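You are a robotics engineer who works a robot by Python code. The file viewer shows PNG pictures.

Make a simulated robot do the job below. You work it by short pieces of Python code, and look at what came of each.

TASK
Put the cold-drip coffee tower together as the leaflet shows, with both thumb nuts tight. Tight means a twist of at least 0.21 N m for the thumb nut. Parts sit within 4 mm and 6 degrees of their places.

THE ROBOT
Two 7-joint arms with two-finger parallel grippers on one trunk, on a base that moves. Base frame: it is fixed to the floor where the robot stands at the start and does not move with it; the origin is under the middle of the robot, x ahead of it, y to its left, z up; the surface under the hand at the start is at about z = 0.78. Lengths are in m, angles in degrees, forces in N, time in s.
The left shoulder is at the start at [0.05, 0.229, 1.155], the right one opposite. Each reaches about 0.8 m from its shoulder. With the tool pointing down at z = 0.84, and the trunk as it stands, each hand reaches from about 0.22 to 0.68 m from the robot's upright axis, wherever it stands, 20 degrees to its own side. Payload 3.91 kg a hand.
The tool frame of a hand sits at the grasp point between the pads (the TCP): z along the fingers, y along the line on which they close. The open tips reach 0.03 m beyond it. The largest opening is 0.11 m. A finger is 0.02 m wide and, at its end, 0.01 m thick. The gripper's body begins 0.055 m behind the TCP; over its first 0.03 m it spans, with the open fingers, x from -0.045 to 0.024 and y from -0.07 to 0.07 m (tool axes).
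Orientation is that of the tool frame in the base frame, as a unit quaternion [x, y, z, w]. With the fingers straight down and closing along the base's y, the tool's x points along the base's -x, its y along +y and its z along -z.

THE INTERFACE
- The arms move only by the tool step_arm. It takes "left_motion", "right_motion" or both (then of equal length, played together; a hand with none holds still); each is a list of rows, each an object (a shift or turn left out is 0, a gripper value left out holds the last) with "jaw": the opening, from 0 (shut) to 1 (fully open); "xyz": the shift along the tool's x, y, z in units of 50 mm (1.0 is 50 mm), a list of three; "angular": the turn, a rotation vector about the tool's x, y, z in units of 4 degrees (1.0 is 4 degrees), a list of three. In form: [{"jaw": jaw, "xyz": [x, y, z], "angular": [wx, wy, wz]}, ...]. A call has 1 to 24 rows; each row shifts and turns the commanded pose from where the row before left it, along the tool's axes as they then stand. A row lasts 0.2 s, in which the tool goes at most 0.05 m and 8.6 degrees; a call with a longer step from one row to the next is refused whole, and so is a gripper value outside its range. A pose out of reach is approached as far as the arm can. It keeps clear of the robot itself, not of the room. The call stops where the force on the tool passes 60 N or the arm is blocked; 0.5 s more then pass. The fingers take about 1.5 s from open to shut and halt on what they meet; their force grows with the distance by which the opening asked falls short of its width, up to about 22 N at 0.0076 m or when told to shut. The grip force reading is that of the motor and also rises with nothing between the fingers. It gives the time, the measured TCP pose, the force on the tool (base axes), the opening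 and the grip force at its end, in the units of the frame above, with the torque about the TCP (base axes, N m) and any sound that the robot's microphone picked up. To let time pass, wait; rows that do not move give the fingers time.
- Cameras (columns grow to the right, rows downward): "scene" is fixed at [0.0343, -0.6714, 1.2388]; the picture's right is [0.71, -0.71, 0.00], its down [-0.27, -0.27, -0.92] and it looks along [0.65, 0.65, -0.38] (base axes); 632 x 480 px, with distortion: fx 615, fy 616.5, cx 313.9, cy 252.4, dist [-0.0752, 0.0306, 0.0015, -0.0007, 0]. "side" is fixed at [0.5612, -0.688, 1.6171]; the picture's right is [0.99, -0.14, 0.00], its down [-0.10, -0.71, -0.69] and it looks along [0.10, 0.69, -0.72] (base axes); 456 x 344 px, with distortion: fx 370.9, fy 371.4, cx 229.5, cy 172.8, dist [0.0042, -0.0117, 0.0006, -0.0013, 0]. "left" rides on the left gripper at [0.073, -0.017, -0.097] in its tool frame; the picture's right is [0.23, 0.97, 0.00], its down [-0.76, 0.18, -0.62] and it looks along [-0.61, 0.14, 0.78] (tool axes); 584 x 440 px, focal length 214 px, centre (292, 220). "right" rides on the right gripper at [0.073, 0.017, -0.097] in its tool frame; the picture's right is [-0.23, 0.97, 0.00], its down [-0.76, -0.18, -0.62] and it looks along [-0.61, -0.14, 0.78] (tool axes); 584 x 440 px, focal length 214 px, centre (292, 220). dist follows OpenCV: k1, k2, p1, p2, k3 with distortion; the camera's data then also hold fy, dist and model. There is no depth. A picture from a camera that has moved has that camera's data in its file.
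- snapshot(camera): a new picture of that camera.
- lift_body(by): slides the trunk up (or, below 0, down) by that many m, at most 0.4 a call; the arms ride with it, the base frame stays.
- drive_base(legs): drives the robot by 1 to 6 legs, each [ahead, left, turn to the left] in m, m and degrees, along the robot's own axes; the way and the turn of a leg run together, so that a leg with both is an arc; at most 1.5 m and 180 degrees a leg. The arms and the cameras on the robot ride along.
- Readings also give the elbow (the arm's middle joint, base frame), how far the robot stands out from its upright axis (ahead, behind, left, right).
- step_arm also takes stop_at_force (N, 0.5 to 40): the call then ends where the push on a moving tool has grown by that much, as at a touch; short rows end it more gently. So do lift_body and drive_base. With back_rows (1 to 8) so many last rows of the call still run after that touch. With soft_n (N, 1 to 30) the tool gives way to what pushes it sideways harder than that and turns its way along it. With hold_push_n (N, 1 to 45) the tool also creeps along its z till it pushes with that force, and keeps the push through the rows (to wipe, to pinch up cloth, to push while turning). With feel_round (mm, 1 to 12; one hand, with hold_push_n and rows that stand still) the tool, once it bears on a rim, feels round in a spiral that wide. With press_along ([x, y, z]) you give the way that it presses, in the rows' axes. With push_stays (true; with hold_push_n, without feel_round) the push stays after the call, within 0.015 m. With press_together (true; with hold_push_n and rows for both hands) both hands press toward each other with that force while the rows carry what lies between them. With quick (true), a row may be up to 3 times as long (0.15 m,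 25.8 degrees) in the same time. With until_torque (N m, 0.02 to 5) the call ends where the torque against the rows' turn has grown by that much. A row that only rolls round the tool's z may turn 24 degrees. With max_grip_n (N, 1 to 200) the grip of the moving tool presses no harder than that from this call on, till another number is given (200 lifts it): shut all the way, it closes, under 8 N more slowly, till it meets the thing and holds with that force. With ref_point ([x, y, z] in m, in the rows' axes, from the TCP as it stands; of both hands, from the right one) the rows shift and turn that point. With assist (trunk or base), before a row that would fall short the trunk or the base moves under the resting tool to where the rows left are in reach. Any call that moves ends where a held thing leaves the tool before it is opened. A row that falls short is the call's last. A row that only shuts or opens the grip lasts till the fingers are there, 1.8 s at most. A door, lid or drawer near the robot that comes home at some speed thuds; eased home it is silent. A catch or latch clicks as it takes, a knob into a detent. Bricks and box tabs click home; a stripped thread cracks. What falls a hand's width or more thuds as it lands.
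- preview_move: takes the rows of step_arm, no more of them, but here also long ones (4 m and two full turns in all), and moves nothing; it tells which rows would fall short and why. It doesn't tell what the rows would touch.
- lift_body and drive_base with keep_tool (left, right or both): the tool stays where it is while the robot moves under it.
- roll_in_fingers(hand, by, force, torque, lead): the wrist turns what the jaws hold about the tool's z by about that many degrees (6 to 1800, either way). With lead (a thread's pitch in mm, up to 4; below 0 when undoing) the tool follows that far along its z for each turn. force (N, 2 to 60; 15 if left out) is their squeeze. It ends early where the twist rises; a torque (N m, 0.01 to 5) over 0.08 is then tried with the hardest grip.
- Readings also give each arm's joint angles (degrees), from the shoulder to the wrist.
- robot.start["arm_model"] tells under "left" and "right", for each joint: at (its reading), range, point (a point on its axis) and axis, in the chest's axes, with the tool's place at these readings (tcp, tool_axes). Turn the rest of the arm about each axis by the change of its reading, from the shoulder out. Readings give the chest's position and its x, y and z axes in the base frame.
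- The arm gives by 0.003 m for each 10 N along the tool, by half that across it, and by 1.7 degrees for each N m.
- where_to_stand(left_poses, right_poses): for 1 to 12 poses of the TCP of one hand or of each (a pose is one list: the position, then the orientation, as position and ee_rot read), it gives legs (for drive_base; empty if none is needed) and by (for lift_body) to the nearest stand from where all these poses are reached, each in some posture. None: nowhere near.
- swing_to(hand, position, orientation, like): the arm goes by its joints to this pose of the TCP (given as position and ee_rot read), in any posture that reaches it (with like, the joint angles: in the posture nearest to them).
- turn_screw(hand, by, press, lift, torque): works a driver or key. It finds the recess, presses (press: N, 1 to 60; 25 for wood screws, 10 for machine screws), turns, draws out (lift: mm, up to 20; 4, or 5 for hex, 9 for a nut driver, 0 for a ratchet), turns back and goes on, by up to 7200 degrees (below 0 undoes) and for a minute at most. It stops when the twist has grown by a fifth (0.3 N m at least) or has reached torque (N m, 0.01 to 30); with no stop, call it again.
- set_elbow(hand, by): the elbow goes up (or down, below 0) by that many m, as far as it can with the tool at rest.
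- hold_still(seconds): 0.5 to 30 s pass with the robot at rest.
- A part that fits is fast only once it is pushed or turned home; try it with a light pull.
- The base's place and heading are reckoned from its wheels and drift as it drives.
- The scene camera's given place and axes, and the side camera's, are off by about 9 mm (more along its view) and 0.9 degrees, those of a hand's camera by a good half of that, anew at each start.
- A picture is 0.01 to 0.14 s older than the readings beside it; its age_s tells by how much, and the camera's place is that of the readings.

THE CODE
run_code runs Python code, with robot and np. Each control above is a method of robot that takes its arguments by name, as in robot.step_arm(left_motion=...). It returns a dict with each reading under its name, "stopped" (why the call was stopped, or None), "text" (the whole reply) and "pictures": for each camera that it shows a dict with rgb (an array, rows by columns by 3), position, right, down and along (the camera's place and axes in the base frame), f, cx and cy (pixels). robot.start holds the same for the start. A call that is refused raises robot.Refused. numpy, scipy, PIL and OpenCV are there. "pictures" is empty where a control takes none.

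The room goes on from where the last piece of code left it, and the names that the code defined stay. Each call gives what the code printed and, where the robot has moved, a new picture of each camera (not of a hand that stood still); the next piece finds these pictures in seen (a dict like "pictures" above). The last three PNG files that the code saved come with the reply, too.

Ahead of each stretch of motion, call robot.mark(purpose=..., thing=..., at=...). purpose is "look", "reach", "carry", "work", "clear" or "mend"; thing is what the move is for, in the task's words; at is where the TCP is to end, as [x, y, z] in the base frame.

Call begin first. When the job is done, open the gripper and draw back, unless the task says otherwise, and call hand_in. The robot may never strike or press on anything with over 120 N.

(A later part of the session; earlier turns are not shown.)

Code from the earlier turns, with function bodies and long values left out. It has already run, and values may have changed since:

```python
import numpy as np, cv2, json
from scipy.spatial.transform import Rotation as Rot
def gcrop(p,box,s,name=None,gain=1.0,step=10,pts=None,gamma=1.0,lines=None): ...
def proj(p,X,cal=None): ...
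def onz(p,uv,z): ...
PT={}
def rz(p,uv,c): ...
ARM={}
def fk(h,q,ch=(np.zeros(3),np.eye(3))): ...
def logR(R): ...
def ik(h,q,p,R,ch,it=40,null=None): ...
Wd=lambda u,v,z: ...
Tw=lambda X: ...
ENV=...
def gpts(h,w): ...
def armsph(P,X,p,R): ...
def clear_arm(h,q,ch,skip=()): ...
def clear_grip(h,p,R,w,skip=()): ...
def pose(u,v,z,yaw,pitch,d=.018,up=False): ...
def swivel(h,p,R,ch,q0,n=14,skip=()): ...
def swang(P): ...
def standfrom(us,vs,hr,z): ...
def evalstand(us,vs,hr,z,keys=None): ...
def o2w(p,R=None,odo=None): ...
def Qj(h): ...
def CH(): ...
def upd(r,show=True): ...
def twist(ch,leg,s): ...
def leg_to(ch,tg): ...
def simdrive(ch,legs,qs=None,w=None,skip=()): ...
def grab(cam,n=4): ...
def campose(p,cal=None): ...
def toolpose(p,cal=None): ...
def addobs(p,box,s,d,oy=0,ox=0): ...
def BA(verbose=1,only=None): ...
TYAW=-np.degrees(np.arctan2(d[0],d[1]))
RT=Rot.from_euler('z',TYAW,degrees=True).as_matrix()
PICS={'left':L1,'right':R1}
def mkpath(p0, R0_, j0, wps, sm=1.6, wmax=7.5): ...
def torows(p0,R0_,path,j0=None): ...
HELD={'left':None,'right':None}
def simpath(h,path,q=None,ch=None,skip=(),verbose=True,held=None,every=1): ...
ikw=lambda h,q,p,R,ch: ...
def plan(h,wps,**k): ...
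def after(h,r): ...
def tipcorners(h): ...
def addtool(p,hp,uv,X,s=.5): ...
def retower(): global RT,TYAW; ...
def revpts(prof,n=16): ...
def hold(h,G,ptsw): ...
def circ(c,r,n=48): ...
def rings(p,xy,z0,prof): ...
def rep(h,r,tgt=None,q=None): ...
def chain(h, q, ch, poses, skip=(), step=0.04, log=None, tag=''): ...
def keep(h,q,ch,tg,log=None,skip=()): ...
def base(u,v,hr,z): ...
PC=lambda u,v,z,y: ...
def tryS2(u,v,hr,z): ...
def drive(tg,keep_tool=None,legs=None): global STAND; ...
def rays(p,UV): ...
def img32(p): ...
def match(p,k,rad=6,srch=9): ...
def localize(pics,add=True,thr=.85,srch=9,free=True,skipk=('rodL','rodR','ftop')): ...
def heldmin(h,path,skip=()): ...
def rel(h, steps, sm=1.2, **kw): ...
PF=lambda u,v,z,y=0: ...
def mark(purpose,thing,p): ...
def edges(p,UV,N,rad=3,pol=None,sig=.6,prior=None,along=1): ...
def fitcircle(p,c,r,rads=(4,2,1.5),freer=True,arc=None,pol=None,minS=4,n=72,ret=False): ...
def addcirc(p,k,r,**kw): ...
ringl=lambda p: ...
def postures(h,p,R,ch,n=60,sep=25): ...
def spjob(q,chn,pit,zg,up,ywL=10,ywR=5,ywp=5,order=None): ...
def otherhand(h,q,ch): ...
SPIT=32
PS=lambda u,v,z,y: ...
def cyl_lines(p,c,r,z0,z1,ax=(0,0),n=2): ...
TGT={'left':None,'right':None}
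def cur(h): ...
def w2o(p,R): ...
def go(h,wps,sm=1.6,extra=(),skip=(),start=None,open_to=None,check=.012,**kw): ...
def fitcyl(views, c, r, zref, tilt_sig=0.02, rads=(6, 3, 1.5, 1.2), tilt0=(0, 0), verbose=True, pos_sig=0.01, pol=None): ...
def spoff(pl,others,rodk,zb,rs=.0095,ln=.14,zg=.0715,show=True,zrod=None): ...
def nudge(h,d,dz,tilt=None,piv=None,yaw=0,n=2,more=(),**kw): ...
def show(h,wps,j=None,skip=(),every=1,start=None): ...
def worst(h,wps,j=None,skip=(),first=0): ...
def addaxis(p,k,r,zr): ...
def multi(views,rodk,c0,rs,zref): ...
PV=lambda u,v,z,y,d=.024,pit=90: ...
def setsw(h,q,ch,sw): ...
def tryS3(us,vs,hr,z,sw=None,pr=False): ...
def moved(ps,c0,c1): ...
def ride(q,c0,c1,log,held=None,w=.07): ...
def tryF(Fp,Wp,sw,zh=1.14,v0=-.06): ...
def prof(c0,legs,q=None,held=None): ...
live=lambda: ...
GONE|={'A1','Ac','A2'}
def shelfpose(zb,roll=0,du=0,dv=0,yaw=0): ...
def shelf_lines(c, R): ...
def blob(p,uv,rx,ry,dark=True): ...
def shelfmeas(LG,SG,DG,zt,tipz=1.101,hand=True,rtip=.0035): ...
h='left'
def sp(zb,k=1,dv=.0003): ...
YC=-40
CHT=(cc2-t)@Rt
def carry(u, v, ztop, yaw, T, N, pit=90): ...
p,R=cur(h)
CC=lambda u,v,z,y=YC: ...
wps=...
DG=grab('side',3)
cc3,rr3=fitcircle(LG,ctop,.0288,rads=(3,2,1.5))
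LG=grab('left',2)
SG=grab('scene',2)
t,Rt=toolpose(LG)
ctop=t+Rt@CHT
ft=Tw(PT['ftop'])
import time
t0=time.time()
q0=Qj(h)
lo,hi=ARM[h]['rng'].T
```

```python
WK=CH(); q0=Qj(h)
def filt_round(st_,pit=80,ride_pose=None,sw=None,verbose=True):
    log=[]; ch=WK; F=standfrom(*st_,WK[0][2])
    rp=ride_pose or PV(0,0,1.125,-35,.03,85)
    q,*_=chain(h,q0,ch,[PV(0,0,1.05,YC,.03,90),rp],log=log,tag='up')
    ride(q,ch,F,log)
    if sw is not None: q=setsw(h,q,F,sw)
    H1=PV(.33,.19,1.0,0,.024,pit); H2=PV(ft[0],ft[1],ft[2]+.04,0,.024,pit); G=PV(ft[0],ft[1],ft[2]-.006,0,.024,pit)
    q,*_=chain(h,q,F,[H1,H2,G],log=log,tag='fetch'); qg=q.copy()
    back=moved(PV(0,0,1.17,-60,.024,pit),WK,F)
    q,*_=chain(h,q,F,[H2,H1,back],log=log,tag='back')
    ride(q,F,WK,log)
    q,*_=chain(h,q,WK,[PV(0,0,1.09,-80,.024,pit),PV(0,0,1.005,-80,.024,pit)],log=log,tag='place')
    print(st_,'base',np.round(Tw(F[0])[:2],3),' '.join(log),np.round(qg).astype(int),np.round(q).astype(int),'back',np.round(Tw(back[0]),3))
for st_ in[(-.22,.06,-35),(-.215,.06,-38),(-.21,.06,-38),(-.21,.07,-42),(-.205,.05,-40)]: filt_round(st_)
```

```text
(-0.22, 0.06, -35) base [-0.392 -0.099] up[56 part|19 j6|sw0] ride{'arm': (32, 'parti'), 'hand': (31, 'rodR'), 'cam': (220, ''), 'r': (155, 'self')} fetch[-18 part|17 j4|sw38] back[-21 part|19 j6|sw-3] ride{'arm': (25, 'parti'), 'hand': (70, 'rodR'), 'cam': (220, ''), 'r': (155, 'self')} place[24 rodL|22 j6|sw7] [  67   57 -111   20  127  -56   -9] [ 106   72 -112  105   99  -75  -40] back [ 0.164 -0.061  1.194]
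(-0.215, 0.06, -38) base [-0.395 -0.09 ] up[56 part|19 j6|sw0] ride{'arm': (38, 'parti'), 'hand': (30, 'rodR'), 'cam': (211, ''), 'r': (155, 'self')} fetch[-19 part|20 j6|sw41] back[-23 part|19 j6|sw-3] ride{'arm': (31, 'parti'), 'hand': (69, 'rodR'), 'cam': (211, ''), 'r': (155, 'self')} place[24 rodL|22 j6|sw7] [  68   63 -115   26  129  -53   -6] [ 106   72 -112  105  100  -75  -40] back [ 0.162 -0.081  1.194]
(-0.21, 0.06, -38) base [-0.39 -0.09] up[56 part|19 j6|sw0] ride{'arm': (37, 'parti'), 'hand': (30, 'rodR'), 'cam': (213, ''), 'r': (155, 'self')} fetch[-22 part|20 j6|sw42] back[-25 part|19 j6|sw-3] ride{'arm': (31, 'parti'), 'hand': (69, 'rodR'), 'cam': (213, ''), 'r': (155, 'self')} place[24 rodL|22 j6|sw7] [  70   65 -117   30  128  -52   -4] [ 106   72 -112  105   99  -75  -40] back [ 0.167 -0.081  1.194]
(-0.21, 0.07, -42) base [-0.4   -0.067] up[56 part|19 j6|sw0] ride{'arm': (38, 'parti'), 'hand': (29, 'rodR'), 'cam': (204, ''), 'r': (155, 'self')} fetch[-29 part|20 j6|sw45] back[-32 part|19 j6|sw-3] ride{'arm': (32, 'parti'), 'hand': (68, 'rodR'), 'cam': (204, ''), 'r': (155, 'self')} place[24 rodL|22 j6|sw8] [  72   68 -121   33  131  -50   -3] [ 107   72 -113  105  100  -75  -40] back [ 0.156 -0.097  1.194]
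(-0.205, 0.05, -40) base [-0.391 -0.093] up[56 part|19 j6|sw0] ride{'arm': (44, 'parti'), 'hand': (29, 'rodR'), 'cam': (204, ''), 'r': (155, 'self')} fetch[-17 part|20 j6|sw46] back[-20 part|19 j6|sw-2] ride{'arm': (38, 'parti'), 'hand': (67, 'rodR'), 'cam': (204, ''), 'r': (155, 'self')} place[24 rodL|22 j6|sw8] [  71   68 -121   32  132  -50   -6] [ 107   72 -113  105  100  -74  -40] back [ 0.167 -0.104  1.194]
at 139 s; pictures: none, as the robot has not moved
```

```python
def filt_round(st_,pit=80,way=((.32,.06,1.10),(.355,.17,.96)),z=None):
    log=[]; ch=WK; F=standfrom(*st_,WK[0][2])
    rp=PV(0,0,1.125,-35,.03,85)
    q,*_=chain(h,q0,ch,[PV(0,0,1.05,YC,.03,90),rp],log=log,tag='up')
    ride(q,ch,F,log)
    Hs=[PV(*w,y,.024,pit) for w,y in zip(way,(-25,-8))]; H2=PV(ft[0],ft[1],ft[2]+.04,0,.024,pit); G=PV(ft[0],ft[1],ft[2]-.006,0,.024,pit)
    for P in Hs+[H2,G]: q,*_=chain(h,q,F,[P],log=log,tag='')
    qg=q.copy()
    back=moved(PV(0,0,1.17,-60,.024,pit),WK,F)
    q,*_=chain(h,q,F,[H2]+Hs[::-1]+[back],log=log,tag='back')
    ride(q,F,WK,log)
    q,*_=chain(h,q,WK,[PV(0,0,1.09,-80,.024,pit),PV(0,0,1.005,-80,.024,pit)],log=log,tag='place')
    print(st_,'base',np.round(Tw(F[0])[:2],3),' '.join(log),np.round(qg).astype(int),np.round(q).astype(int),'back',np.round(Tw(back[0]),3),[min(clear_grip(h,*P,.04)) for P in Hs])
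for st_ in[(-.215,.06,-38),(-.21,.03,-38),(-.205,.01,-38),(-.2,.02,-42),(-.195,-.01,-42)]: filt_round(st_)
print(np.round([ENV['leaflet'][1]+ENV['leaflet'][2]@np.array([a_,b_,0]) for a_ in(0,.418) for b_ in(0,.3)],3))
```

```text
(-0.215, 0.06, -38) base [-0.395 -0.09 ] up[56 part|19 j6|sw0] ride{'arm': (38, 'parti'), 'hand': (30, 'rodR'), 'cam': (211, ''), 'r': (155, 'self')} [22 part|20 j6|sw-2] [9 part|30 j6|sw14] [18 part|30 j3|sw33] [40 wall|23 j4|sw39] back[9 part|18 j6|sw-3] ride{'arm': (31, 'parti'), 'hand': (69, 'rodR'), 'cam': (211, ''), 'r': (155, 'self')} place[24 rodL|21 j6|sw7] [  68   63 -112   26  127  -54   -6] [ 105   73 -110  105   99  -75  -40] back [ 0.162 -0.081  1.194] [(0.062, 'wall'), (0.0329, 'wall')]
(-0.21, 0.03, -38) base [-0.39 -0.12] up[56 part|19 j6|sw0] ride{'arm': (50, 'parti'), 'hand': (28, 'rodR'), 'cam': (200, ''), 'r': (155, 'self')} [37 part|19 j6|sw-4] [26 part|28 j6|sw14] [38 part|28 j3|sw36] [35 rodL|17 j4|sw43] back[26 part|19 j6|sw-3] ride{'arm': (44, 'parti'), 'hand': (67, 'rodR'), 'cam': (200, ''), 'r': (155, 'self')} place[24 rodL|21 j6|sw7] [  65   63 -113   20  133  -55  -13] [ 106   72 -111  105   99  -75  -40] back [ 0.167 -0.111  1.194] [(0.062, 'wall'), (0.0329, 'wall')]
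(-0.205, 0.01, -38) base [-0.385 -0.14 ] up[56 part|19 j6|sw0] ride{'arm': (54, 'parti'), 'hand': (27, 'rodR'), 'cam': (191, ''), 'r': (155, 'self')} [46 part|19 j6|sw-6] [37 part|27 j6|sw14] [40 wall|27 j3|sw38] [19 rodL|12 j4|sw47] back[37 part|19 j6|sw-3] ride{'arm': (50, 'parti'), 'hand': (66, 'rodR'), 'cam': (191, ''), 'r': (155, 'self')} place[24 rodL|22 j6|sw7] [  62   62 -113   15  139  -57  -18] [ 106   72 -112  105  100  -75  -40] back [ 0.172 -0.131  1.194] [(0.062, 'wall'), (0.0329, 'wall')]
(-0.2, 0.02, -42) base [-0.39  -0.117] up[56 part|19 j6|sw0] ride{'arm': (54, 'parti'), 'hand': (26, 'rodR'), 'cam': (186, ''), 'r': (155, 'self')} [37 part|18 j6|sw-8] [27 part|26 j6|sw11] [36 part|21 j3|sw40] [40 wall|22 j3|sw52] back[27 part|18 j6|sw-2] ride{'arm': (49, 'parti'), 'hand': (65, 'rodR'), 'cam': (186, ''), 'r': (155, 'self')} place[24 rodL|22 j6|sw8] [  67   70 -122   27  141  -51  -13] [ 107   72 -113  105  100  -75  -40] back [ 0.166 -0.147  1.194] [(0.062, 'wall'), (0.0329, 'wall')]
(-0.195, -0.01, -42) base [-0.385 -0.147] up[56 part|19 j6|sw0] ride{'arm': (56, 'parti'), 'hand': (25, 'rodR'), 'cam': (169, ''), 'r': (155, 'self')} [53 part|17 j6|sw-11] [45 part|24 j6|sw10] [40 wall|17 j3|sw46] [23 rodL|12 j5|sw59] back[40 wall|14 j3|sw-2] ride{'arm': (53, 'parti'), 'hand': (64, 'rodR'), 'cam': (169, ''), 'r': (155, 'self')} place[24 rodL|22 j6|sw8] [  61   68 -124   18  152  -55  -21] [ 108   72 -115  105  100  -74  -40] back [ 0.171 -0.177  1.194] [(0.062, 'wall'), (0.0329, 'wall')]
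[[ 0.23  -0.065  0.782]
 [ 0.371 -0.104  1.044]
 [ 0.121 -0.468  0.78 ]
 [ 0.262 -0.508  1.042]]
at 139 s; pictures: none, as the robot has not moved
```

```python
FF=standfrom(-.21,.035,-38,WK[0][2]); print(Tw(FF[0]))
p,R=cur(h); rp=PV(0,0,1.13,-35,.03,85)
wps=[(p+[0,0,.035],R,None,.02),(*PV(0,0,1.075,YC,.03,89),.068,.035),(*rp,.04,.035)]
worst(h,wps,j=.068,first=2)
mark('clear','amber chamber',rp[0])
r=go(h,wps,open_to=.068,sm=1.3)
leg=leg_to(CH(),FF); prof(CH(),[leg])
SG=grab('scene',2)
gcrop(SG,(205,120,300,245),7,'a.png',gamma=.7,step=10,lines=rings(SG,Wd(0,0,0)[:2],1.024,[(.0288,0),(.0288,-.07)]));
```

```text
[-0.3904 -0.1147  1.2306]
7 rows {'arm': (0.048, 'rodR', 1), 'body': (0.017, 'rodR', 1), 'joint': (19.339, 'j6', 7), 'ik': (-0.0, '', 7), 'other': (0.3, '', 5), 'fing': (0.016, 'chamb2', 3)} end q [ 118   68 -103  104  102  -96   10]
stopped: None | t 141.1 | at [-0.0018  0.002   1.1596] miss [ 0.3  0.5 -0.3] deg [ 0.08  0.15 -0.26]
 q [ 118.    68.3 -102.7  103.6  102.3  -95.9    9.9] sim [ 118.   68. -103.  104.  102.  -96.   10.] sw -1 clear 0.058 partition chest z 1.2307
 F [-0.5  0.1 -0.4] T [ 0.02 -0.04  0.01] w 0.0416 gf 0.1 {'stops so far': 1}
[[0.0291, 0.1809, -28.09]] arm [52, 49, 51, 56, 66, 79] hand [33, 37, 53, 77, 104, 132] elbow [0.057 0.183 1.289] tcp [ 0.167 -0.107  1.159]
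at 141 s; pictures: scene, left, side, a.png
```

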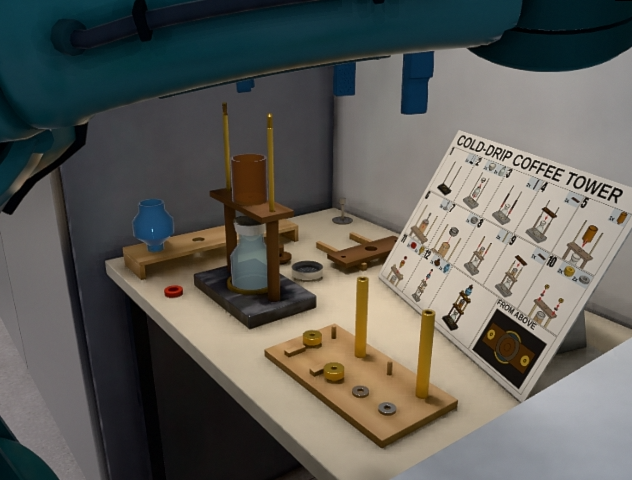

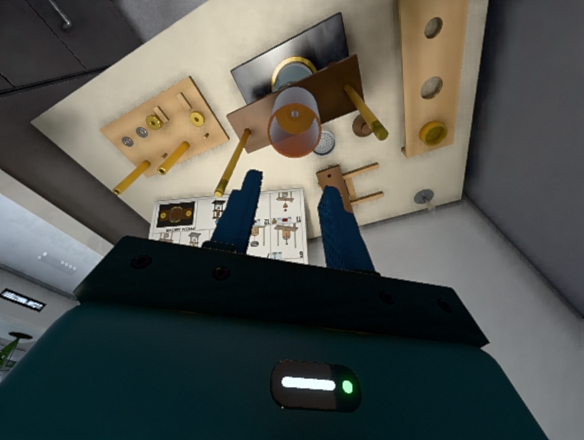

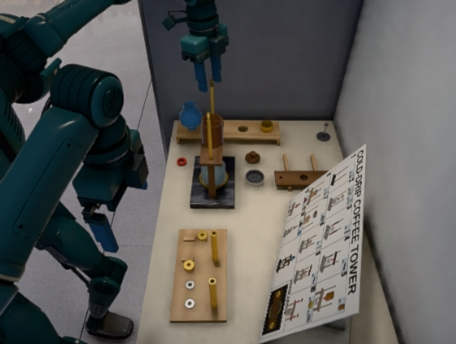

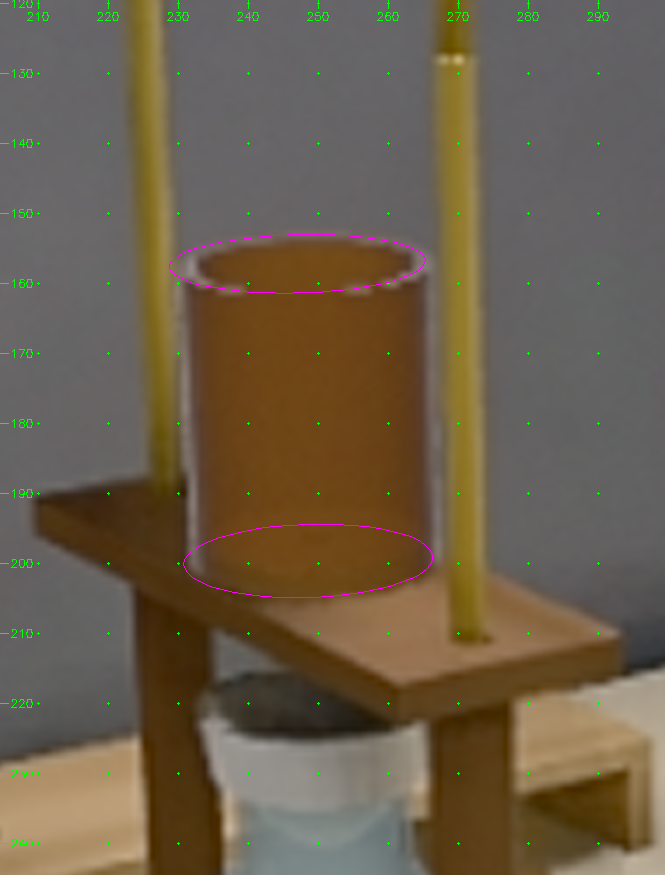

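```python
LG=grab('left',3); PICS[h]=LG; RG=grab('right',2)
_=localize([LG,RG],free=False)
CH2,rr=fitcircle(LG,Wd(0,0,1.024),.0288,rads=(3,2,1.5)); LREF_WK=LG
mark('reach','filter',PV(ft[0],ft[1],ft[2]-.006,0,.024,80)[0])
r=drive(FF); TGT['left']=None
LG=grab('left',3); RG=grab('right',3); _=localize([LG,RG]); PICS['left']=LG; PICS['right']=RG
print(Tw(CH()[0]),np.degrees(logR(CH()[1]))[2]-TYAW,Tw(cur(h)[0]))
```

```text
rejected [('bFR', [-0.8, -2.4]), ('bFR', [6.6, -4.8])]
used 25 ['nut1', 'tFL', 'tFR', 'tBR', 'tBL', 'bFL', 'B1', 'TBL', 'lid', 'valve', 'fdisc', 'bs1', 'bs2', 'nut1', 'nut2', 'w1', 'w2', 'tFR', 'tBR', 'tBL', 'bBR', 'B1', 'Bc', 'sieve', 'B2'] rms 0.49 shift at tower mm [0.  0.1 0. ] deg 0.01 pic err [array([ 0.1, -0.2, -0.2]), array([ 0.3,  0.2, -0. ])]
  circle [0.0016 0.0001 1.024 ] moved mm [1.6 0.1] r 0.0287 inl 70/72
legs [[0.0291, 0.1808, -28.1]]
stopped: stopped in leg 1: the robot was blocked (the scanner: something stands in the base's way); the commanded pose is now the measured one base [-0.4038 -0.1267  1.2307] hr -34.8 {'stops so far': 2, 'stopped in leg 1': "the robot was blocked (the scanner: something stands in the base's way); the commanded pose is now the measured one"}
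  left [ 0.1536 -0.0881  1.1595] [ 118.    68.3 -102.7  103.5  102.2  -95.9    9.8] clear 0.067 partition w 0.0402
  right [-0.1153 -0.4277  1.198 ] [  97.3   26.6  -69.7  101.4  -78.2  111.6 -101.8] clear 0.155 self w 0.1099
rejected [('tFL', [-2.3, -1.5]), ('tBL', [-1.7, -2.1]), ('fdisc', [2.4, 0.5])]
used 15 ['nut1', 'tFR', 'B1', 'Bc', 'B2', 'bs1', 'bs2', 'nut1', 'nut2', 'w1', 'w2', 'tFR', 'tBR', 'tBL', 'bBR'] rms 0.44 shift at tower mm [ 2.3 -2.7  0. ] deg -0.42 pic err [array([-0.1,  0. , -0. ]), array([ 0.1, -0. , -0.3])]
[-0.4024 -0.1265  1.2307] -35.19493830321263 [ 0.1552 -0.0919  1.1595]
at 147 s; pictures: scene, right, left, side
```

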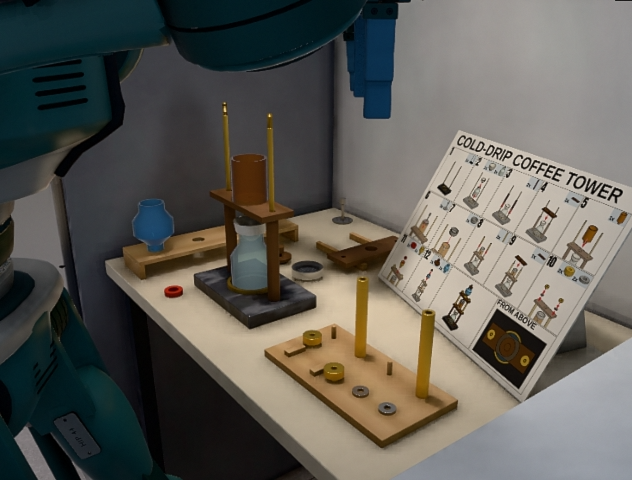

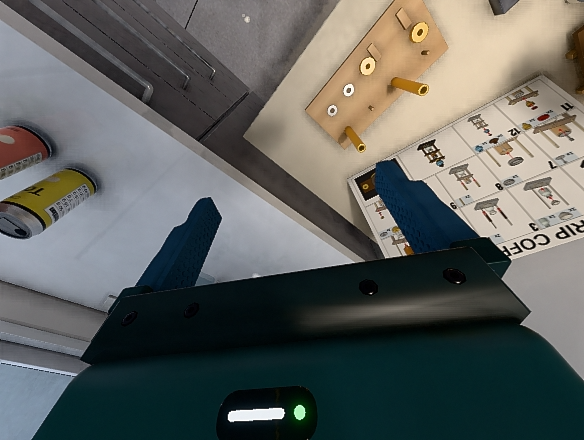

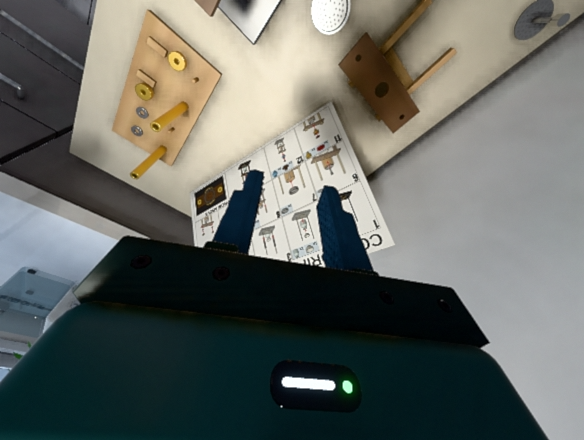

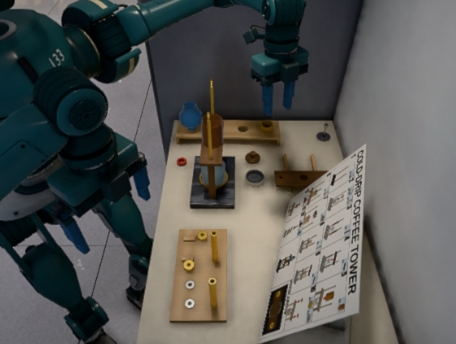

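```python
F0=CH(); q0=Qj(h)
def tryz(z,pit,yaw=0,way=((.32,.06,1.08),(.355,.17,.95)),sw=None):
    log=[]; F=(np.r_[F0[0][:2],z],F0[1]); p,R=cur(h)
    q=q0.copy()
    P=fk(h,q,F); log.append('ride %d %s hand %d %s'%(clear_arm(h,q,F)[0]*1000,clear_arm(h,q,F)[1],min(clear_grip(h,P[0],P[1],.04))[0]*1000,min(clear_grip(h,P[0],P[1],.04))[1]))
    if sw is not None: q=setsw(h,q,F,sw)
    Hs=[PV(*w,y,.024,pit) for w,y in zip(way,(-25,-8))]; H2=PV(ft[0],ft[1],ft[2]+.04,yaw,.024,pit); G=PV(ft[0],ft[1],ft[2]-.006,yaw,.024,pit)
    for P in Hs+[H2,G]: q,*_=chain(h,q,F,[P],log=log,tag='')
    print(z,pit,yaw,' '.join(log),np.round(q).astype(int))
for z in(1.23,1.20,1.17,1.14):
    for pit in(76,78,80): tryz(z,pit)
```

```text
1.23 76 0 ride 70 partition hand 127 rodR [35 part|20 j6|sw0] [28 part|33 j3|sw17] [40 part|27 j4|sw33] [6 rodL|5 j4|sw-37] [  62   54 -106    8  132  -56  -18]
1.23 78 0 ride 70 partition hand 127 rodR [39 part|20 j6|sw0] [35 part|33 j3|sw17] [40 part|20 j4|sw33] [15 rodL|5 j4|E6|sw37] [  64   58 -107   16  128  -54  -14]
1.23 80 0 ride 70 partition hand 127 rodR [43 part|20 j6|sw0] [42 part|33 j6|sw18] [23 rodL|5 j4|sw13] [18 rodL|11 j4|E10|sw36] [  64   57 -106   13  127  -56  -14]
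1.2 76 0 ride 70 partition hand 120 rodR [37 part|19 j6|sw-3] [29 part|32 j6|sw12] [37 part|33 j3|sw28] [33 rodL|23 j4|sw35] [  71   64 -110   26  124  -53   -9]
1.2 78 0 ride 70 partition hand 120 rodR [41 part|19 j6|sw-2] [35 part|30 j6|sw13] [40 part|28 j4|sw28] [12 rodL|13 j4|sw34] [  68   59 -107   15  125  -59  -14]
1.2 80 0 ride 70 partition hand 120 rodR [45 part|19 j6|sw-2] [42 part|29 j6|sw13] [40 rodL|20 j4|sw28] [-13 rodL|1 j4|E4|sw-146] [  66   53 -104    3  126  -64  -19]
1.17 76 0 ride 70 partition hand 102 rodR [40 part|19 j6|sw-6] [29 part|28 j6|sw8] [34 part|34 j3|sw23] [36 rodL|30 j4|sw30] [  78   68 -112   33  117  -55   -5]
1.17 78 0 ride 70 partition hand 102 rodR [44 part|18 j6|sw-5] [36 part|26 j6|sw8] [40 part|32 j4|sw23] [25 rodL|24 j4|sw30] [  76   65 -110   27  119  -59   -7]
1.17 80 0 ride 70 partition hand 102 rodR [48 part|18 j6|sw-4] [43 part|24 j6|sw9] [36 rodL|26 j4|sw23] [8 rodL|15 j4|sw29] [  74   61 -107   18  120  -64  -12]
1.14 76 0 ride 60 rodL hand 91 rodR [43 part|18 j6|sw-8] [31 part|23 j6|sw3] [33 part|34 j3|sw18] [36 rodL|34 j3|sw25] [  84   71 -112   38  112  -58   -1]
1.14 78 0 ride 60 rodL hand 91 rodR [47 part|17 j6|sw-7] [38 part|22 j6|sw4] [40 part|35 j4|sw18] [27 rodL|30 j4|sw25] [  83   69 -110   32  113  -62   -4]
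1.14 80 0 ride 60 rodL hand 91 rodR [50 part|16 j6|sw-6] [46 part|20 j6|sw5] [31 rodL|29 j4|sw19] [15 rodL|23 j4|sw25] [  81   65 -108   26  114  -65   -7]
at 147 s; pictures: none, as the robot has not moved
```

```python
FP=78
mark('reach','filter',PV(ft[0],ft[1],ft[2]-.006,0,.024,FP)[0])
r=robot.lift_body(by=-.068); upd(r,False); after(h,r); TGT[h]=None; print(r['stopped'],Tw(CH()[0]),Qj(h))
Hs=[PV(.30,.05,1.04,-25,.024,FP),PV(.35,.17,.945,-8,.024,FP)]; H2=PV(ft[0]-.006,ft[1],ft[2]+.035,0,.024,FP)
wps=[(*Hs[0],None,.04),(*Hs[1],None,.04),(*H2,.035,.025)]
w=worst(h,wps)
if w['arm']>.022 and w['body']>.015 and w['joint']>12: 
    r=go(h,wps)
    LG=grab('left',4); SG=grab('scene',3); DG=grab('side',3); PICS[h]=LG
```

```text
None [-0.4025 -0.1265  1.1618] [ 118.3   68.2 -102.8  103.4  102.4  -96.     9.8]
15 rows {'arm': (0.029, 'partition', 9), 'body': (0.03, 'wall', 15), 'fing': (0.03, 'filter', 15), 'joint': (19.189, 'j6', 1), 'ik': (-0.0, '', 15), 'other': (0.314, '', 1)} end q [  89   72 -113   39  109  -63    0]
stopped: None | t 152.6 | at [0.361  0.2256 0.8935] miss [ 1.2  1.1 -0.1] deg [-0.1   0.07 -0.06]
 q [  88.3   71.9 -112.4   38.3  109.4  -63.1   -1.1] sim [  89.   72. -113.   39.  109.  -63.   -0.] sw 23 clear 0.039 partition chest z 1.1621
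 F [-0.7  0.4 -0.1] T [-0.    0.02 -0.02] w 0.0349 gf 0.0 {'stops so far': 2}
at 153 s; pictures: scene, right, left, side
```

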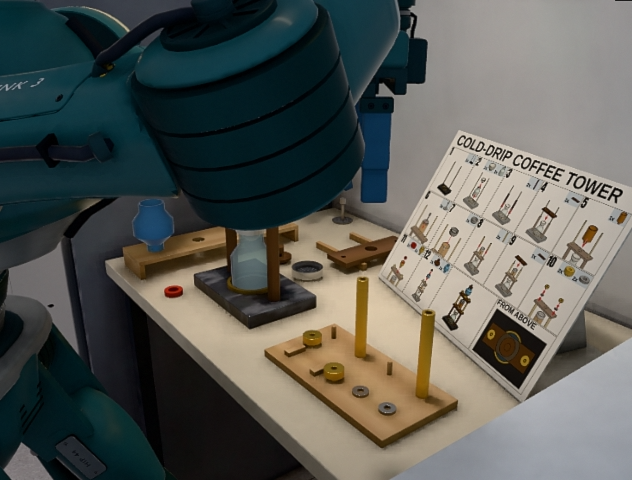

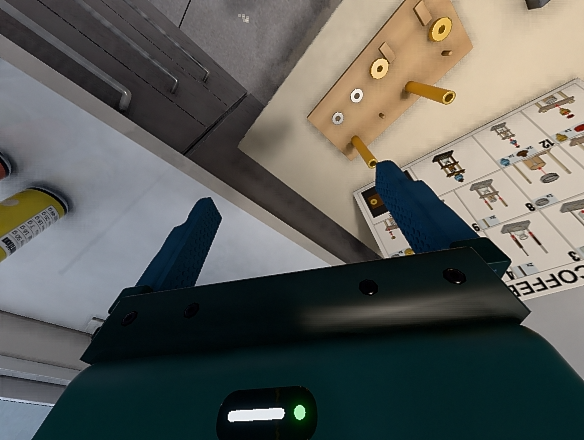

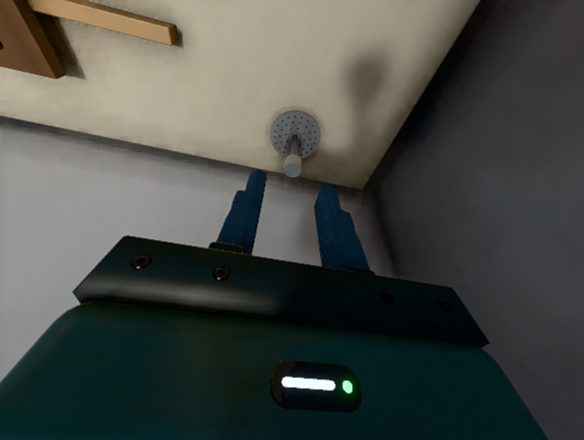

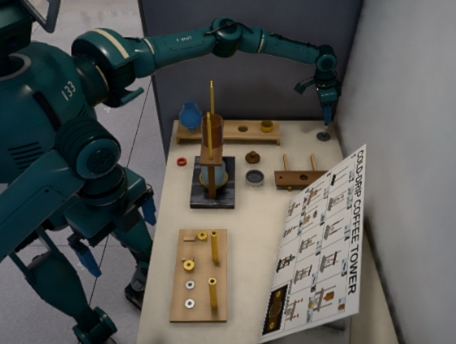

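```python
cd,rd=fitcircle(LG,np.r_[PT['ftop'][:2],.7835],.024,rads=(6,3,1.5))
ck,rk=fitcircle(LG,np.r_[cd[:2],.835],.0065,rads=(4,2,1.5))
gcrop(LG,(255,100,335,195),10,'a.png',gamma=.8,step=10,lines=[proj(LG,circ(cd,rd)),proj(LG,circ(ck,rk))])
print(rz(LG,proj(LG,ck),cd))
# the wall's foot line as seen now
for uv in((100,137),(200,156),(330,182)): print(Tw(onz(LG,np.array(uv,float),.78)))
gcrop(SG,(320,170,370,235),12,'b.png',gamma=.8,step=10,lines=rings(SG,cd[:2],.7835,[(.024,0),(.0065,.0515),(.0065,.04)]));
```

```text
circle [0.3713 0.225  0.7835] moved mm [0.5 0.5] r 0.0247 inl 61/72
  circle [0.3722 0.2252 0.835 ] moved mm [1.  0.2] r 0.0070 inl 65/72
[-0.      0.8363]
[0.4245 0.0296 0.78  ]
[0.4212 0.1305 0.78  ]
[0.4181 0.2786 0.78  ]
at 153 s; pictures: a.png, b.png
```

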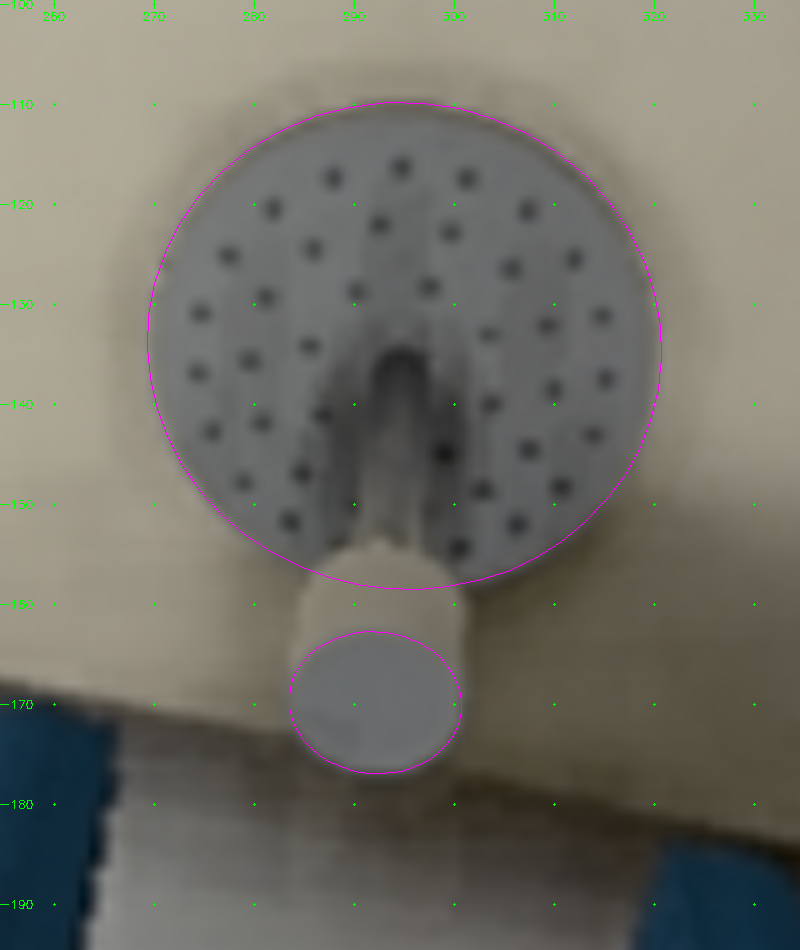

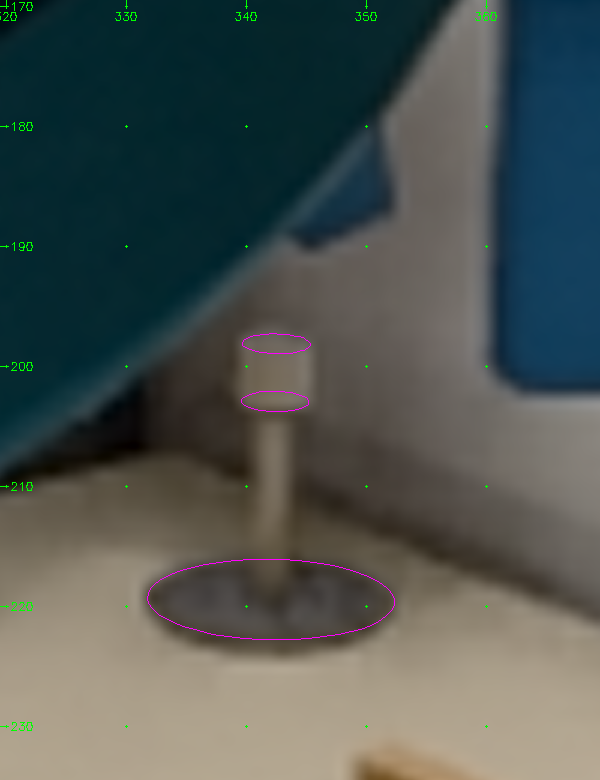

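```python
t,Rt=toolpose(LG); p,R=cur(h); print('pic-cur',np.round((t-p)@RT*1000,2))
kg=Tw(np.r_[.5*(cd[:2]+ck[:2]),.8295]+(p-t)); 
GF=PV(kg[0]+.0012,kg[1],kg[2],0,.024,FP); pre=PV(kg[0]-.001,kg[1],kg[2]+.018,0,.024,FP)
wps=[(*pre,.032,.018),(*GF,.03,.012)]
w=worst(h,wps,skip=('filter',))
r=go(h,wps,extra=[{'jaw':0.0}],skip=('filter',),max_grip_n=18,sm=1.3)
LG=grab('left',4); PICS[h]=LG; t,Rt=toolpose(LG)
cd2,rd2=fitcircle(LG,cd,.0245,rads=(4,2,1.5)); ck2,rk2=fitcircle(LG,np.r_[cd2[:2],.836],.007,rads=(4,2,1.5),arc=(90,270))
print('disc',np.round((cd2-t)@Rt*1000,1),'knob',np.round((ck2-t)@Rt*1000,1))
gcrop(LG,(250,95,340,215),8,'a.png',gamma=.8,step=10,lines=[proj(LG,circ(cd2,rd2)),proj(LG,circ(ck2,rk2))]);
```

```text
pic-cur [0.77 0.63 0.29]
5 rows {'arm': (0.024, 'rodL', 5), 'body': (0.023, 'wall', 5), 'fing': (0.04, 'wall', 5), 'joint': (25.275, 'j4', 5), 'ik': (-0.0, '', 5), 'other': (0.343, '', 1)} end q [  78   65 -110   27  118  -60   -7]
stopped: None | t 154.9 | at [0.367  0.2254 0.8504] miss [-0.2  0.9 -2.3] deg [-0.11  0.16 -0.16]
 q [  76.9   65.4 -108.8   26.9  117.4  -59.9   -7.5] sim [  78.   65. -110.   27.  118.  -60.   -7.] sw 29 clear 0.023 rodL chest z 1.1621
 F [-0.5 -0.7 -0.3] T [ 0.04 -0.03 -0.01] w 0.013 gf 17.3 {'stops so far': 2}
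  circle [0.3703 0.224  0.7835] moved mm [-1. -1.] r 0.0246 inl 57/72
  circle [0.3697 0.2246 0.836 ] moved mm [-0.5  0.5] r 0.0064 inl 54/72
disc [10.7 -0.5 66. ] knob [ 0.5 -0.1 14.6]
at 155 s; pictures: scene, left, side, a.png
```

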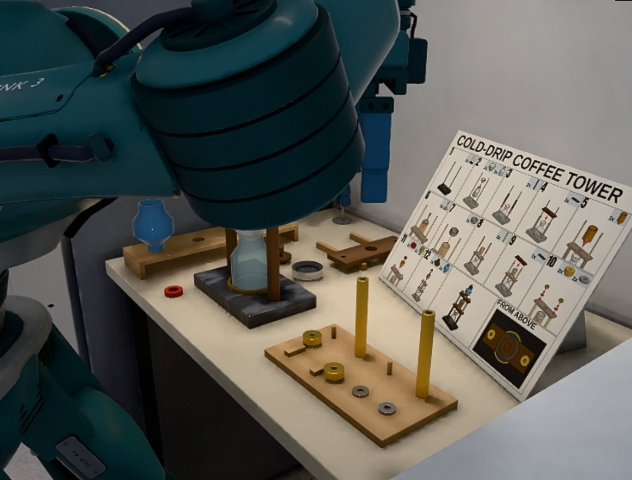

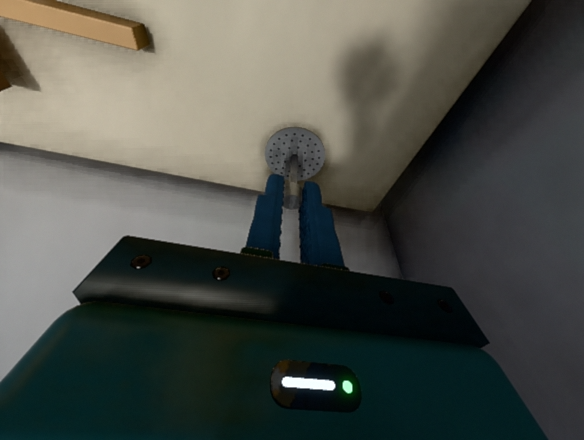

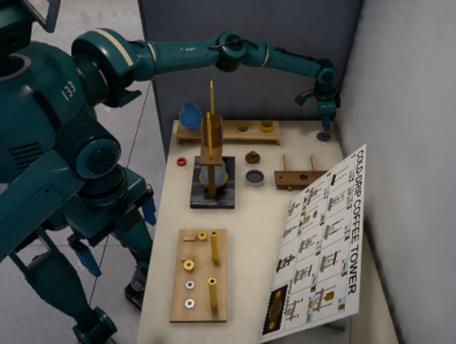

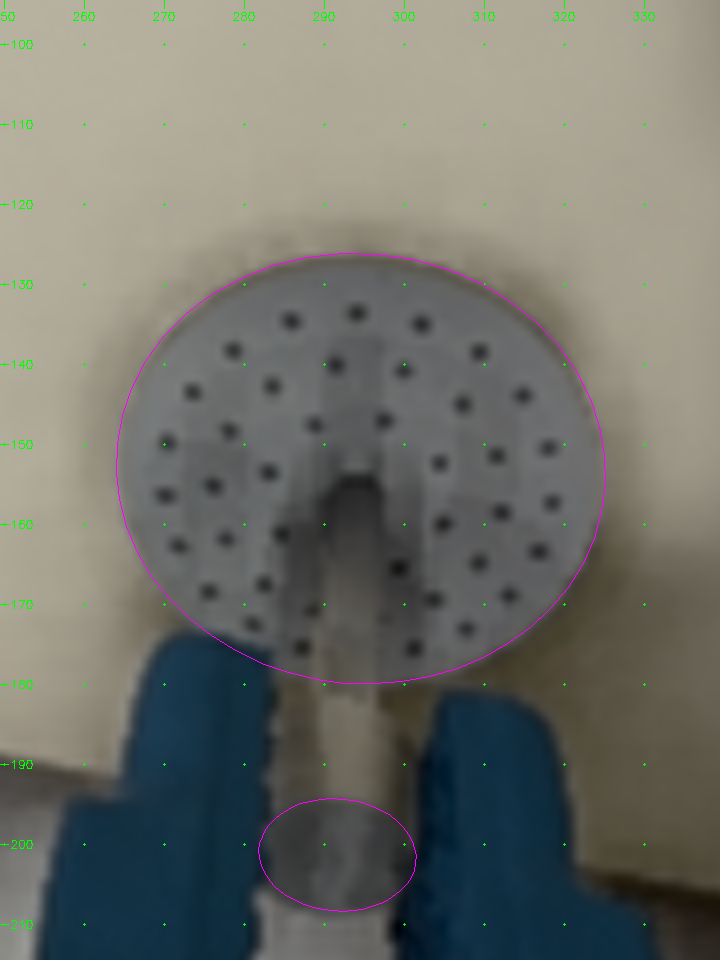

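```python
t,Rt=toolpose(LG); FLT=(cd2-t)@Rt; FLN=Rt.T@np.array([0,0,1.])
HELD[h]=(revpts([(.001,-.0035),(.0245,-.0035),(.0245,0),(.003,0),(.003,.04),(.007,.052)])+cd2-t)@Rt
ENV.pop('filter',None); GONE|={'ftop','fdisc'}
FC=lambda u,v,z,y: carry(u,v,z,y,FLT,FLN,FP)
sv=Tw(PT['sieve']); b1=Tw(PT['bs1']); b2=Tw(PT['bs2']); print(sv,b1,b2,SPIT)
q0=Qj(h); F0=CH()
def seq(st_,z,spit=50,sy=-70,bp=36,pr=True):
    log=[]; W=standfrom(*st_,z); Fz=(np.r_[F0[0][:2],z],F0[1])
    back=moved(FC(.07,-.01,1.09,-65),W,F0); back=(back[0],back[1])
    q,*_=chain(h,q0,F0,[FC(.36,.222,.82,0),FC(.345,.16,.90,-10),FC(.31,.04,.99,-40),back],log=log,tag='back')
    ride(q,Fz,W,log,held=HELD[h],w=.013)
    q,*_=chain(h,q,W,[FC(0,0,1.04,-80),FC(0,0,.96,-80),FC(0,0,1.01,-80)],log=log,tag='place')
    SV=lambda u,v,z,y: pose(u,v,z,y,spit,.02)
    q,*_=chain(h,q,W,[pose(.09,.03,1.06,-80,70,.02),SV(.123,.02,.95,sy),SV(sv[0],sv[1],.793,sy)],log=log,tag='sieve')
    qs=q.copy()
    q,*_=chain(h,q,W,[SV(.123,.02,.95,sy),SV(.1,.02,1.14,-55),SV(0,0,1.14,-10),SV(0,0,1.037,-5)],log=log,tag='put')
    B=lambda u,v,z,y: pose(u,v,z,y,bp,.012)
    q,*_=chain(h,q,W,[SV(-.05,0,1.09,-10),B(-.08,-.15,1.03,-20),B(b1[0]-.04,b1[1],.89,-25),B(b1[0],b1[1],.865,-25)],log=log,tag='bs1')
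    q,*_=chain(h,q,W,[B(b1[0],b1[1],.92,-25),B(-.04,-.15,1.1,-15),B(-.03,0,1.18,-5),B(0,.07,1.18,0),B(0,.07,1.027,0)],log=log,tag='L')
    q,*_=chain(h,q,W,[B(-.06,.06,1.05,0),B(-.09,-.15,1.02,-20),B(b2[0]-.04,b2[1],.9,-35),B(b2[0],b2[1],.865,-35)],log=log,tag='bs2')
    q,*_=chain(h,q,W,[B(b2[0],b2[1],.92,-35),B(-.02,-.2,1.1,-15),B(0,-.07,1.18,-10),B(0,-.07,1.027,-10)],log=log,tag='R')
    print(st_,z,' '.join(log),np.round(qs).astype(int),'back',np.round(Tw(back[0]),3))
for z in(1.162,1.2,1.23):
    seq((-.40,-.05,-10),z)
seq((-.42,-.05,-5),1.2); seq((-.43,-.06,0),1.2)
```

```text
[0.1233 0.0136 0.8006] [ 0.017  -0.2713  0.9097] [ 0.0196 -0.3903  0.9098] 32
(-0.4, -0.05, -10) 1.162 back[32 part|16 j6|sw-3] ride{'arm': (72, 'rodL'), 'hand': (75, 'rodR'), 'held': (63, 'rodR'), 'cam': (200, ''), 'r': (155, 'self')} place[20 rodL|17 j6|sw-2] sieve[22 shel|24 j5|sw16] put[27 shel|9 j4|sw-2] bs1[36 part|1 j4|E52|sw25] L[40 part|0 j4|E7|sw-20] bs2[40 part|0 j3|E64|sw46] R[38 part|0 j3|sw14] [ 68  57 -96  57 140 -50 -87] back [ 0.214 -0.129  1.157]
(-0.4, -0.05, -10) 1.2 back[32 part|21 j6|sw-1] ride{'arm': (85, 'parti'), 'hand': (75, 'rodR'), 'held': (63, 'rodR'), 'cam': (200, ''), 'r': (155, 'self')} place[20 rodL|22 j6|sw0] sieve[21 shel|20 j5|sw18] put[27 shel|9 j4|sw0] bs1[36 part|1 j4|E50|sw26] L[43 part|0 j3|E21|sw-18] bs2[41 part|0 j3|E67|sw39] R[38 part|0 j3|sw17] [ 63  53 -95  50 143 -50 -93] back [ 0.214 -0.129  1.119]
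(-0.4, -0.05, -10) 1.23 back[32 part|25 j6|sw0] ride{'arm': (79, 'parti'), 'hand': (75, 'rodR'), 'held': (63, 'rodR'), 'cam': (204, ''), 'r': (155, 'self')} place[20 rodL|26 j6|sw2] sieve[19 shel|18 j5|sw19] put[27 shel|9 j4|sw3] bs1[36 part|0 j4|E39|sw21] L[40 part|0 j3|E19|sw-8] bs2[38 part|0 j3|E49|sw32] R[38 part|0 j3|sw20] [ 59  48 -94  42 146 -51 -98] back [ 0.214 -0.129  1.089]
(-0.42, -0.05, -5) 1.2 back[32 part|22 j6|sw1] ride{'arm': (98, 'rodL'), 'hand': (75, 'rodR'), 'held': (63, 'rodR'), 'cam': (205, ''), 'r': (155, 'self')} place[20 rodL|23 j6|sw2] sieve[16 shel|26 j5|sw11] put[27 rodL|13 j4|sw2] bs1[45 part|1 j4|E32|sw17] L[47 part|0 j4|sw2] bs2[49 part|0 j3|E36|sw36] R[53 part|0 j3|sw25] [ 63  43 -90  40 138 -56 -93] back [ 0.215 -0.177  1.119]
(-0.43, -0.06, 0) 1.2 back[32 part|23 j6|sw2] ride{'arm': (99, 'rodL'), 'hand': (75, 'rodR'), 'held': (63, 'rodR'), 'cam': (205, ''), 'r': (155, 'self')} place[20 rodL|24 j6|sw3] sieve[10 shel|29 j4|sw6] put[21 rodL|16 j4|sw4] bs1[57 part|0 j4|E20|sw11] L[60 part|1 j4|sw6] bs2[61 bs1|1 j4|E33|sw29] R[65 part|3 j3|sw25] [ 63  35 -87  31 134 -61 -95] back [ 0.209 -0.213  1.119]
at 155 s; pictures: none, as the robot has not moved
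```

```python
def seq(st_,z,spit=50,sy=-70,bp=52,gz=.035,y1=-30,y2=-40,yL=0,yR=-10,sw=None):
    log=[]; W=standfrom(*st_,z); Fz=(np.r_[F0[0][:2],z],F0[1])
    back=moved(FC(.07,-.01,1.09,-65),W,F0)
    q,*_=chain(h,q0,F0,[FC(.36,.222,.82,0),FC(.345,.16,.90,-10),FC(.31,.04,.99,-40),back])
    q,*_=chain(h,q,W,[FC(0,0,1.04,-80),FC(0,0,.96,-80),FC(0,0,1.01,-80)],log=log,tag='place')
    SV=lambda u,v,z,y: pose(u,v,z,y,spit,.02)
    q,*_=chain(h,q,W,[pose(.09,.03,1.06,-80,70,.02),SV(.123,.02,.95,sy),SV(sv[0],sv[1],.793,sy)],log=log,tag='sieve')
    q,*_=chain(h,q,W,[SV(.123,.02,.95,sy),SV(.1,.02,1.14,-55),SV(0,0,1.14,-10),SV(0,0,1.037,-5)],log=log,tag='put')
    B=lambda u,v,z,y: pose(u,v,z-gz,y,bp,.016)
    if sw is not None: q=setsw(h,q,W,sw)
    q,*_=chain(h,q,W,[SV(-.03,0,1.12,-10),B(-.01,-.16,1.13,-20),B(b1[0]-.02,b1[1],.96,y1),B(b1[0],b1[1],.91,y1)],log=log,tag='bs1')
    q,*_=chain(h,q,W,[B(b1[0],b1[1],.95,y1),B(.02,-.17,1.2,-15),B(0,0,1.24,-5),B(0,.07,1.228,yL),B(0,.07,1.071,yL)],log=log,tag='L')
    if sw is not None: q=setsw(h,q,W,sw)
    q,*_=chain(h,q,W,[B(-.01,.07,1.18,yL),B(0,-.15,1.17,-20),B(b2[0]-.02,b2[1],.97,y2),B(b2[0],b2[1],.91,y2)],log=log,tag='bs2')
    q,*_=chain(h,q,W,[B(b2[0],b2[1],.95,y2),B(.02,-.2,1.2,-15),B(0,-.07,1.228,yR),B(0,-.07,1.071,yR)],log=log,tag='R')
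    print(st_,z,bp,' '.join(log))
for z in(1.2,1.23):
  for bp in(50,60):
    for st_ in[(-.40,-.05,-10),(-.42,-.05,-5),(-.43,-.06,0)]: seq(st_,z,bp=bp)
```

```text
(-0.4, -0.05, -10) 1.2 50 place[20 rodL|22 j6|sw0] sieve[21 shel|20 j5|sw18] put[27 shel|9 j4|sw0] bs1[36 part|6 j4|sw9] L[36 part|13 j4|sw-2] bs2[36 part|11 j4|sw9] R[39 part|8 j4|sw4]
(-0.42, -0.05, -5) 1.2 50 place[20 rodL|23 j6|sw2] sieve[16 shel|26 j5|sw11] put[27 rodL|13 j4|sw2] bs1[44 part|10 j4|sw9] L[46 part|17 j4|sw0] bs2[45 part|15 j4|sw9] R[46 part|13 j4|sw5]
(-0.43, -0.06, 0) 1.2 50 place[20 rodL|24 j6|sw3] sieve[10 shel|29 j4|sw6] put[21 rodL|16 j4|sw4] bs1[59 part|12 j4|sw9] L[54 rodL|20 j4|sw2] bs2[60 part|18 j4|sw9] R[54 rodR|15 j4|sw6]
(-0.4, -0.05, -10) 1.2 60 place[20 rodL|22 j6|sw0] sieve[21 shel|20 j5|sw18] put[27 shel|9 j4|sw0] bs1[37 part|7 j4|sw10] L[36 part|19 j4|sw-2] bs2[36 part|19 j4|sw11] R[45 rodR|15 j4|sw4]
(-0.42, -0.05, -5) 1.2 60 place[20 rodL|23 j6|sw2] sieve[16 shel|26 j5|sw11] put[27 rodL|13 j4|sw2] bs1[45 part|10 j4|sw11] L[45 rodL|23 j4|sw0] bs2[45 part|23 j4|sw11] R[45 rodR|19 j4|sw5]
(-0.43, -0.06, 0) 1.2 60 place[20 rodL|24 j6|sw3] sieve[10 shel|29 j4|sw6] put[21 rodL|16 j4|sw4] bs1[57 rodR|13 j4|sw12] L[45 rodL|26 j4|sw2] bs2[60 part|25 j4|sw11] R[45 rodR|21 j4|sw6]
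(-0.4, -0.05, -10) 1.23 50 place[20 rodL|26 j6|sw2] sieve[19 shel|18 j5|sw19] put[27 shel|9 j4|sw3] bs1[36 part|4 j4|sw9] L[36 part|13 j4|sw1] bs2[36 part|10 j4|sw8] R[39 part|8 j4|sw6]
(-0.42, -0.05, -5) 1.23 50 place[20 rodL|27 j6|sw3] sieve[11 rodL|24 j5|sw11] put[22 rodL|13 j4|sw5] bs1[44 part|8 j4|sw9] L[46 part|17 j4|sw4] bs2[44 part|14 j4|sw8] R[46 part|13 j4|sw7]
(-0.43, -0.06, 0) 1.23 50 place[20 rodL|28 j6|sw4] sieve[-7 rodL|9 j4|sw5] put[15 rodL|16 j4|sw6] bs1[59 part|11 j4|sw8] L[54 rodL|20 j4|sw5] bs2[59 part|16 j4|sw8] R[54 rodR|15 j4|sw7]
(-0.4, -0.05, -10) 1.23 60 place[20 rodL|26 j6|sw2] sieve[19 shel|18 j5|sw19] put[27 shel|9 j4|sw3] bs1[36 part|5 j4|sw10] L[36 part|19 j4|sw0] bs2[36 part|16 j4|sw10] R[45 rodR|15 j4|sw5]
(-0.42, -0.05, -5) 1.23 60 place[20 rodL|27 j6|sw3] sieve[11 rodL|24 j5|sw11] put[22 rodL|13 j4|sw5] bs1[44 part|9 j4|sw10] L[45 rodL|23 j4|sw3] bs2[45 part|21 j4|sw10] R[45 rodR|19 j4|sw6]
(-0.43, -0.06, 0) 1.23 60 place[20 rodL|28 j6|sw4] sieve[-7 rodL|9 j4|sw5] put[15 rodL|16 j4|sw6] bs1[58 part|11 j4|sw11] L[45 rodL|26 j4|sw4] bs2[59 part|23 j4|sw10] R[45 rodR|21 j4|sw7]
at 155 s; pictures: none, as the robot has not moved
```

```python
W2=standfrom(-.41,-.05,-7,1.205); print(Tw(W2[0]))
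back=moved(FC(.075,-.01,1.085,-65),W2,F0); print(Tw(back[0]))
p,R=cur(h)
wps=[(p+RT@np.array([-.002,0,.02]),R,None,.015),(*FC(.345,.16,.90,-10),None,.04),(*FC(.30,.03,.99,-40),None,.045),(*back,None,.04)]
w=worst(h,wps,first=2)
mark('carry','filter',FC(0,0,.96,-80)[0])
r=go(h,wps)
LG=grab('left',2); t,Rt=toolpose(LG); cd3,_=fitcircle(LG,t+Rt@FLT,.0245,rads=(3,2,1.5)); print((cd3-t)@Rt*1000)
c1=(CH()[0]+[0,0,W2[0][2]-CH()[0][2]],CH()[1]); prof(c1,[leg_to(c1,W2)],held=HELD[h])
```

```text
[-0.4875 -0.2712  1.205 ]
[ 0.2177 -0.1591  1.1089]
17 rows {'arm': (0.026, 'rodL', 1), 'body': (0.023, 'wall', 1), 'joint': (23.843, 'j6', 17), 'ik': (-0.0, '', 17), 'other': (0.311, '', 17), 'fing': (0.048, 'wall', 3), 'held': (0.037, 'wall', 3)} end q [112  55 -99  80 108 -91 -32]
stopped: None | t 158.8 | at [ 0.2172 -0.16    1.1086] miss [-0.5 -0.9 -0.4] deg [-0.1   0.19  0.04]
 q [ 112.9   54.9 -100.4   80.5  108.2  -90.5  -31.9] sim [112.  55. -99.  80. 108. -91. -32.] sw 2 clear 0.064 rodL chest z 1.1645
 F [-0.7  0.2 -0.6] T [ 0.02  0.   -0.01] w 0.0129 gf 16.7 {'stops so far': 2}
  circle [ 0.2169 -0.163   1.0418] moved mm [-0.1 -0.4] r 0.0242 inl 58/72
[10.3692 -0.5155 66.1242]
[[-0.028, -0.1683, 28.19]] arm [107, 109, 101, 95, 93, 94] hand [130, 133, 106, 82, 63, 48] elbow [-0.201  0.169  1.277] tcp [ 0.073 -0.009  1.15 ]
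at 159 s; pictures: scene, left, side
```

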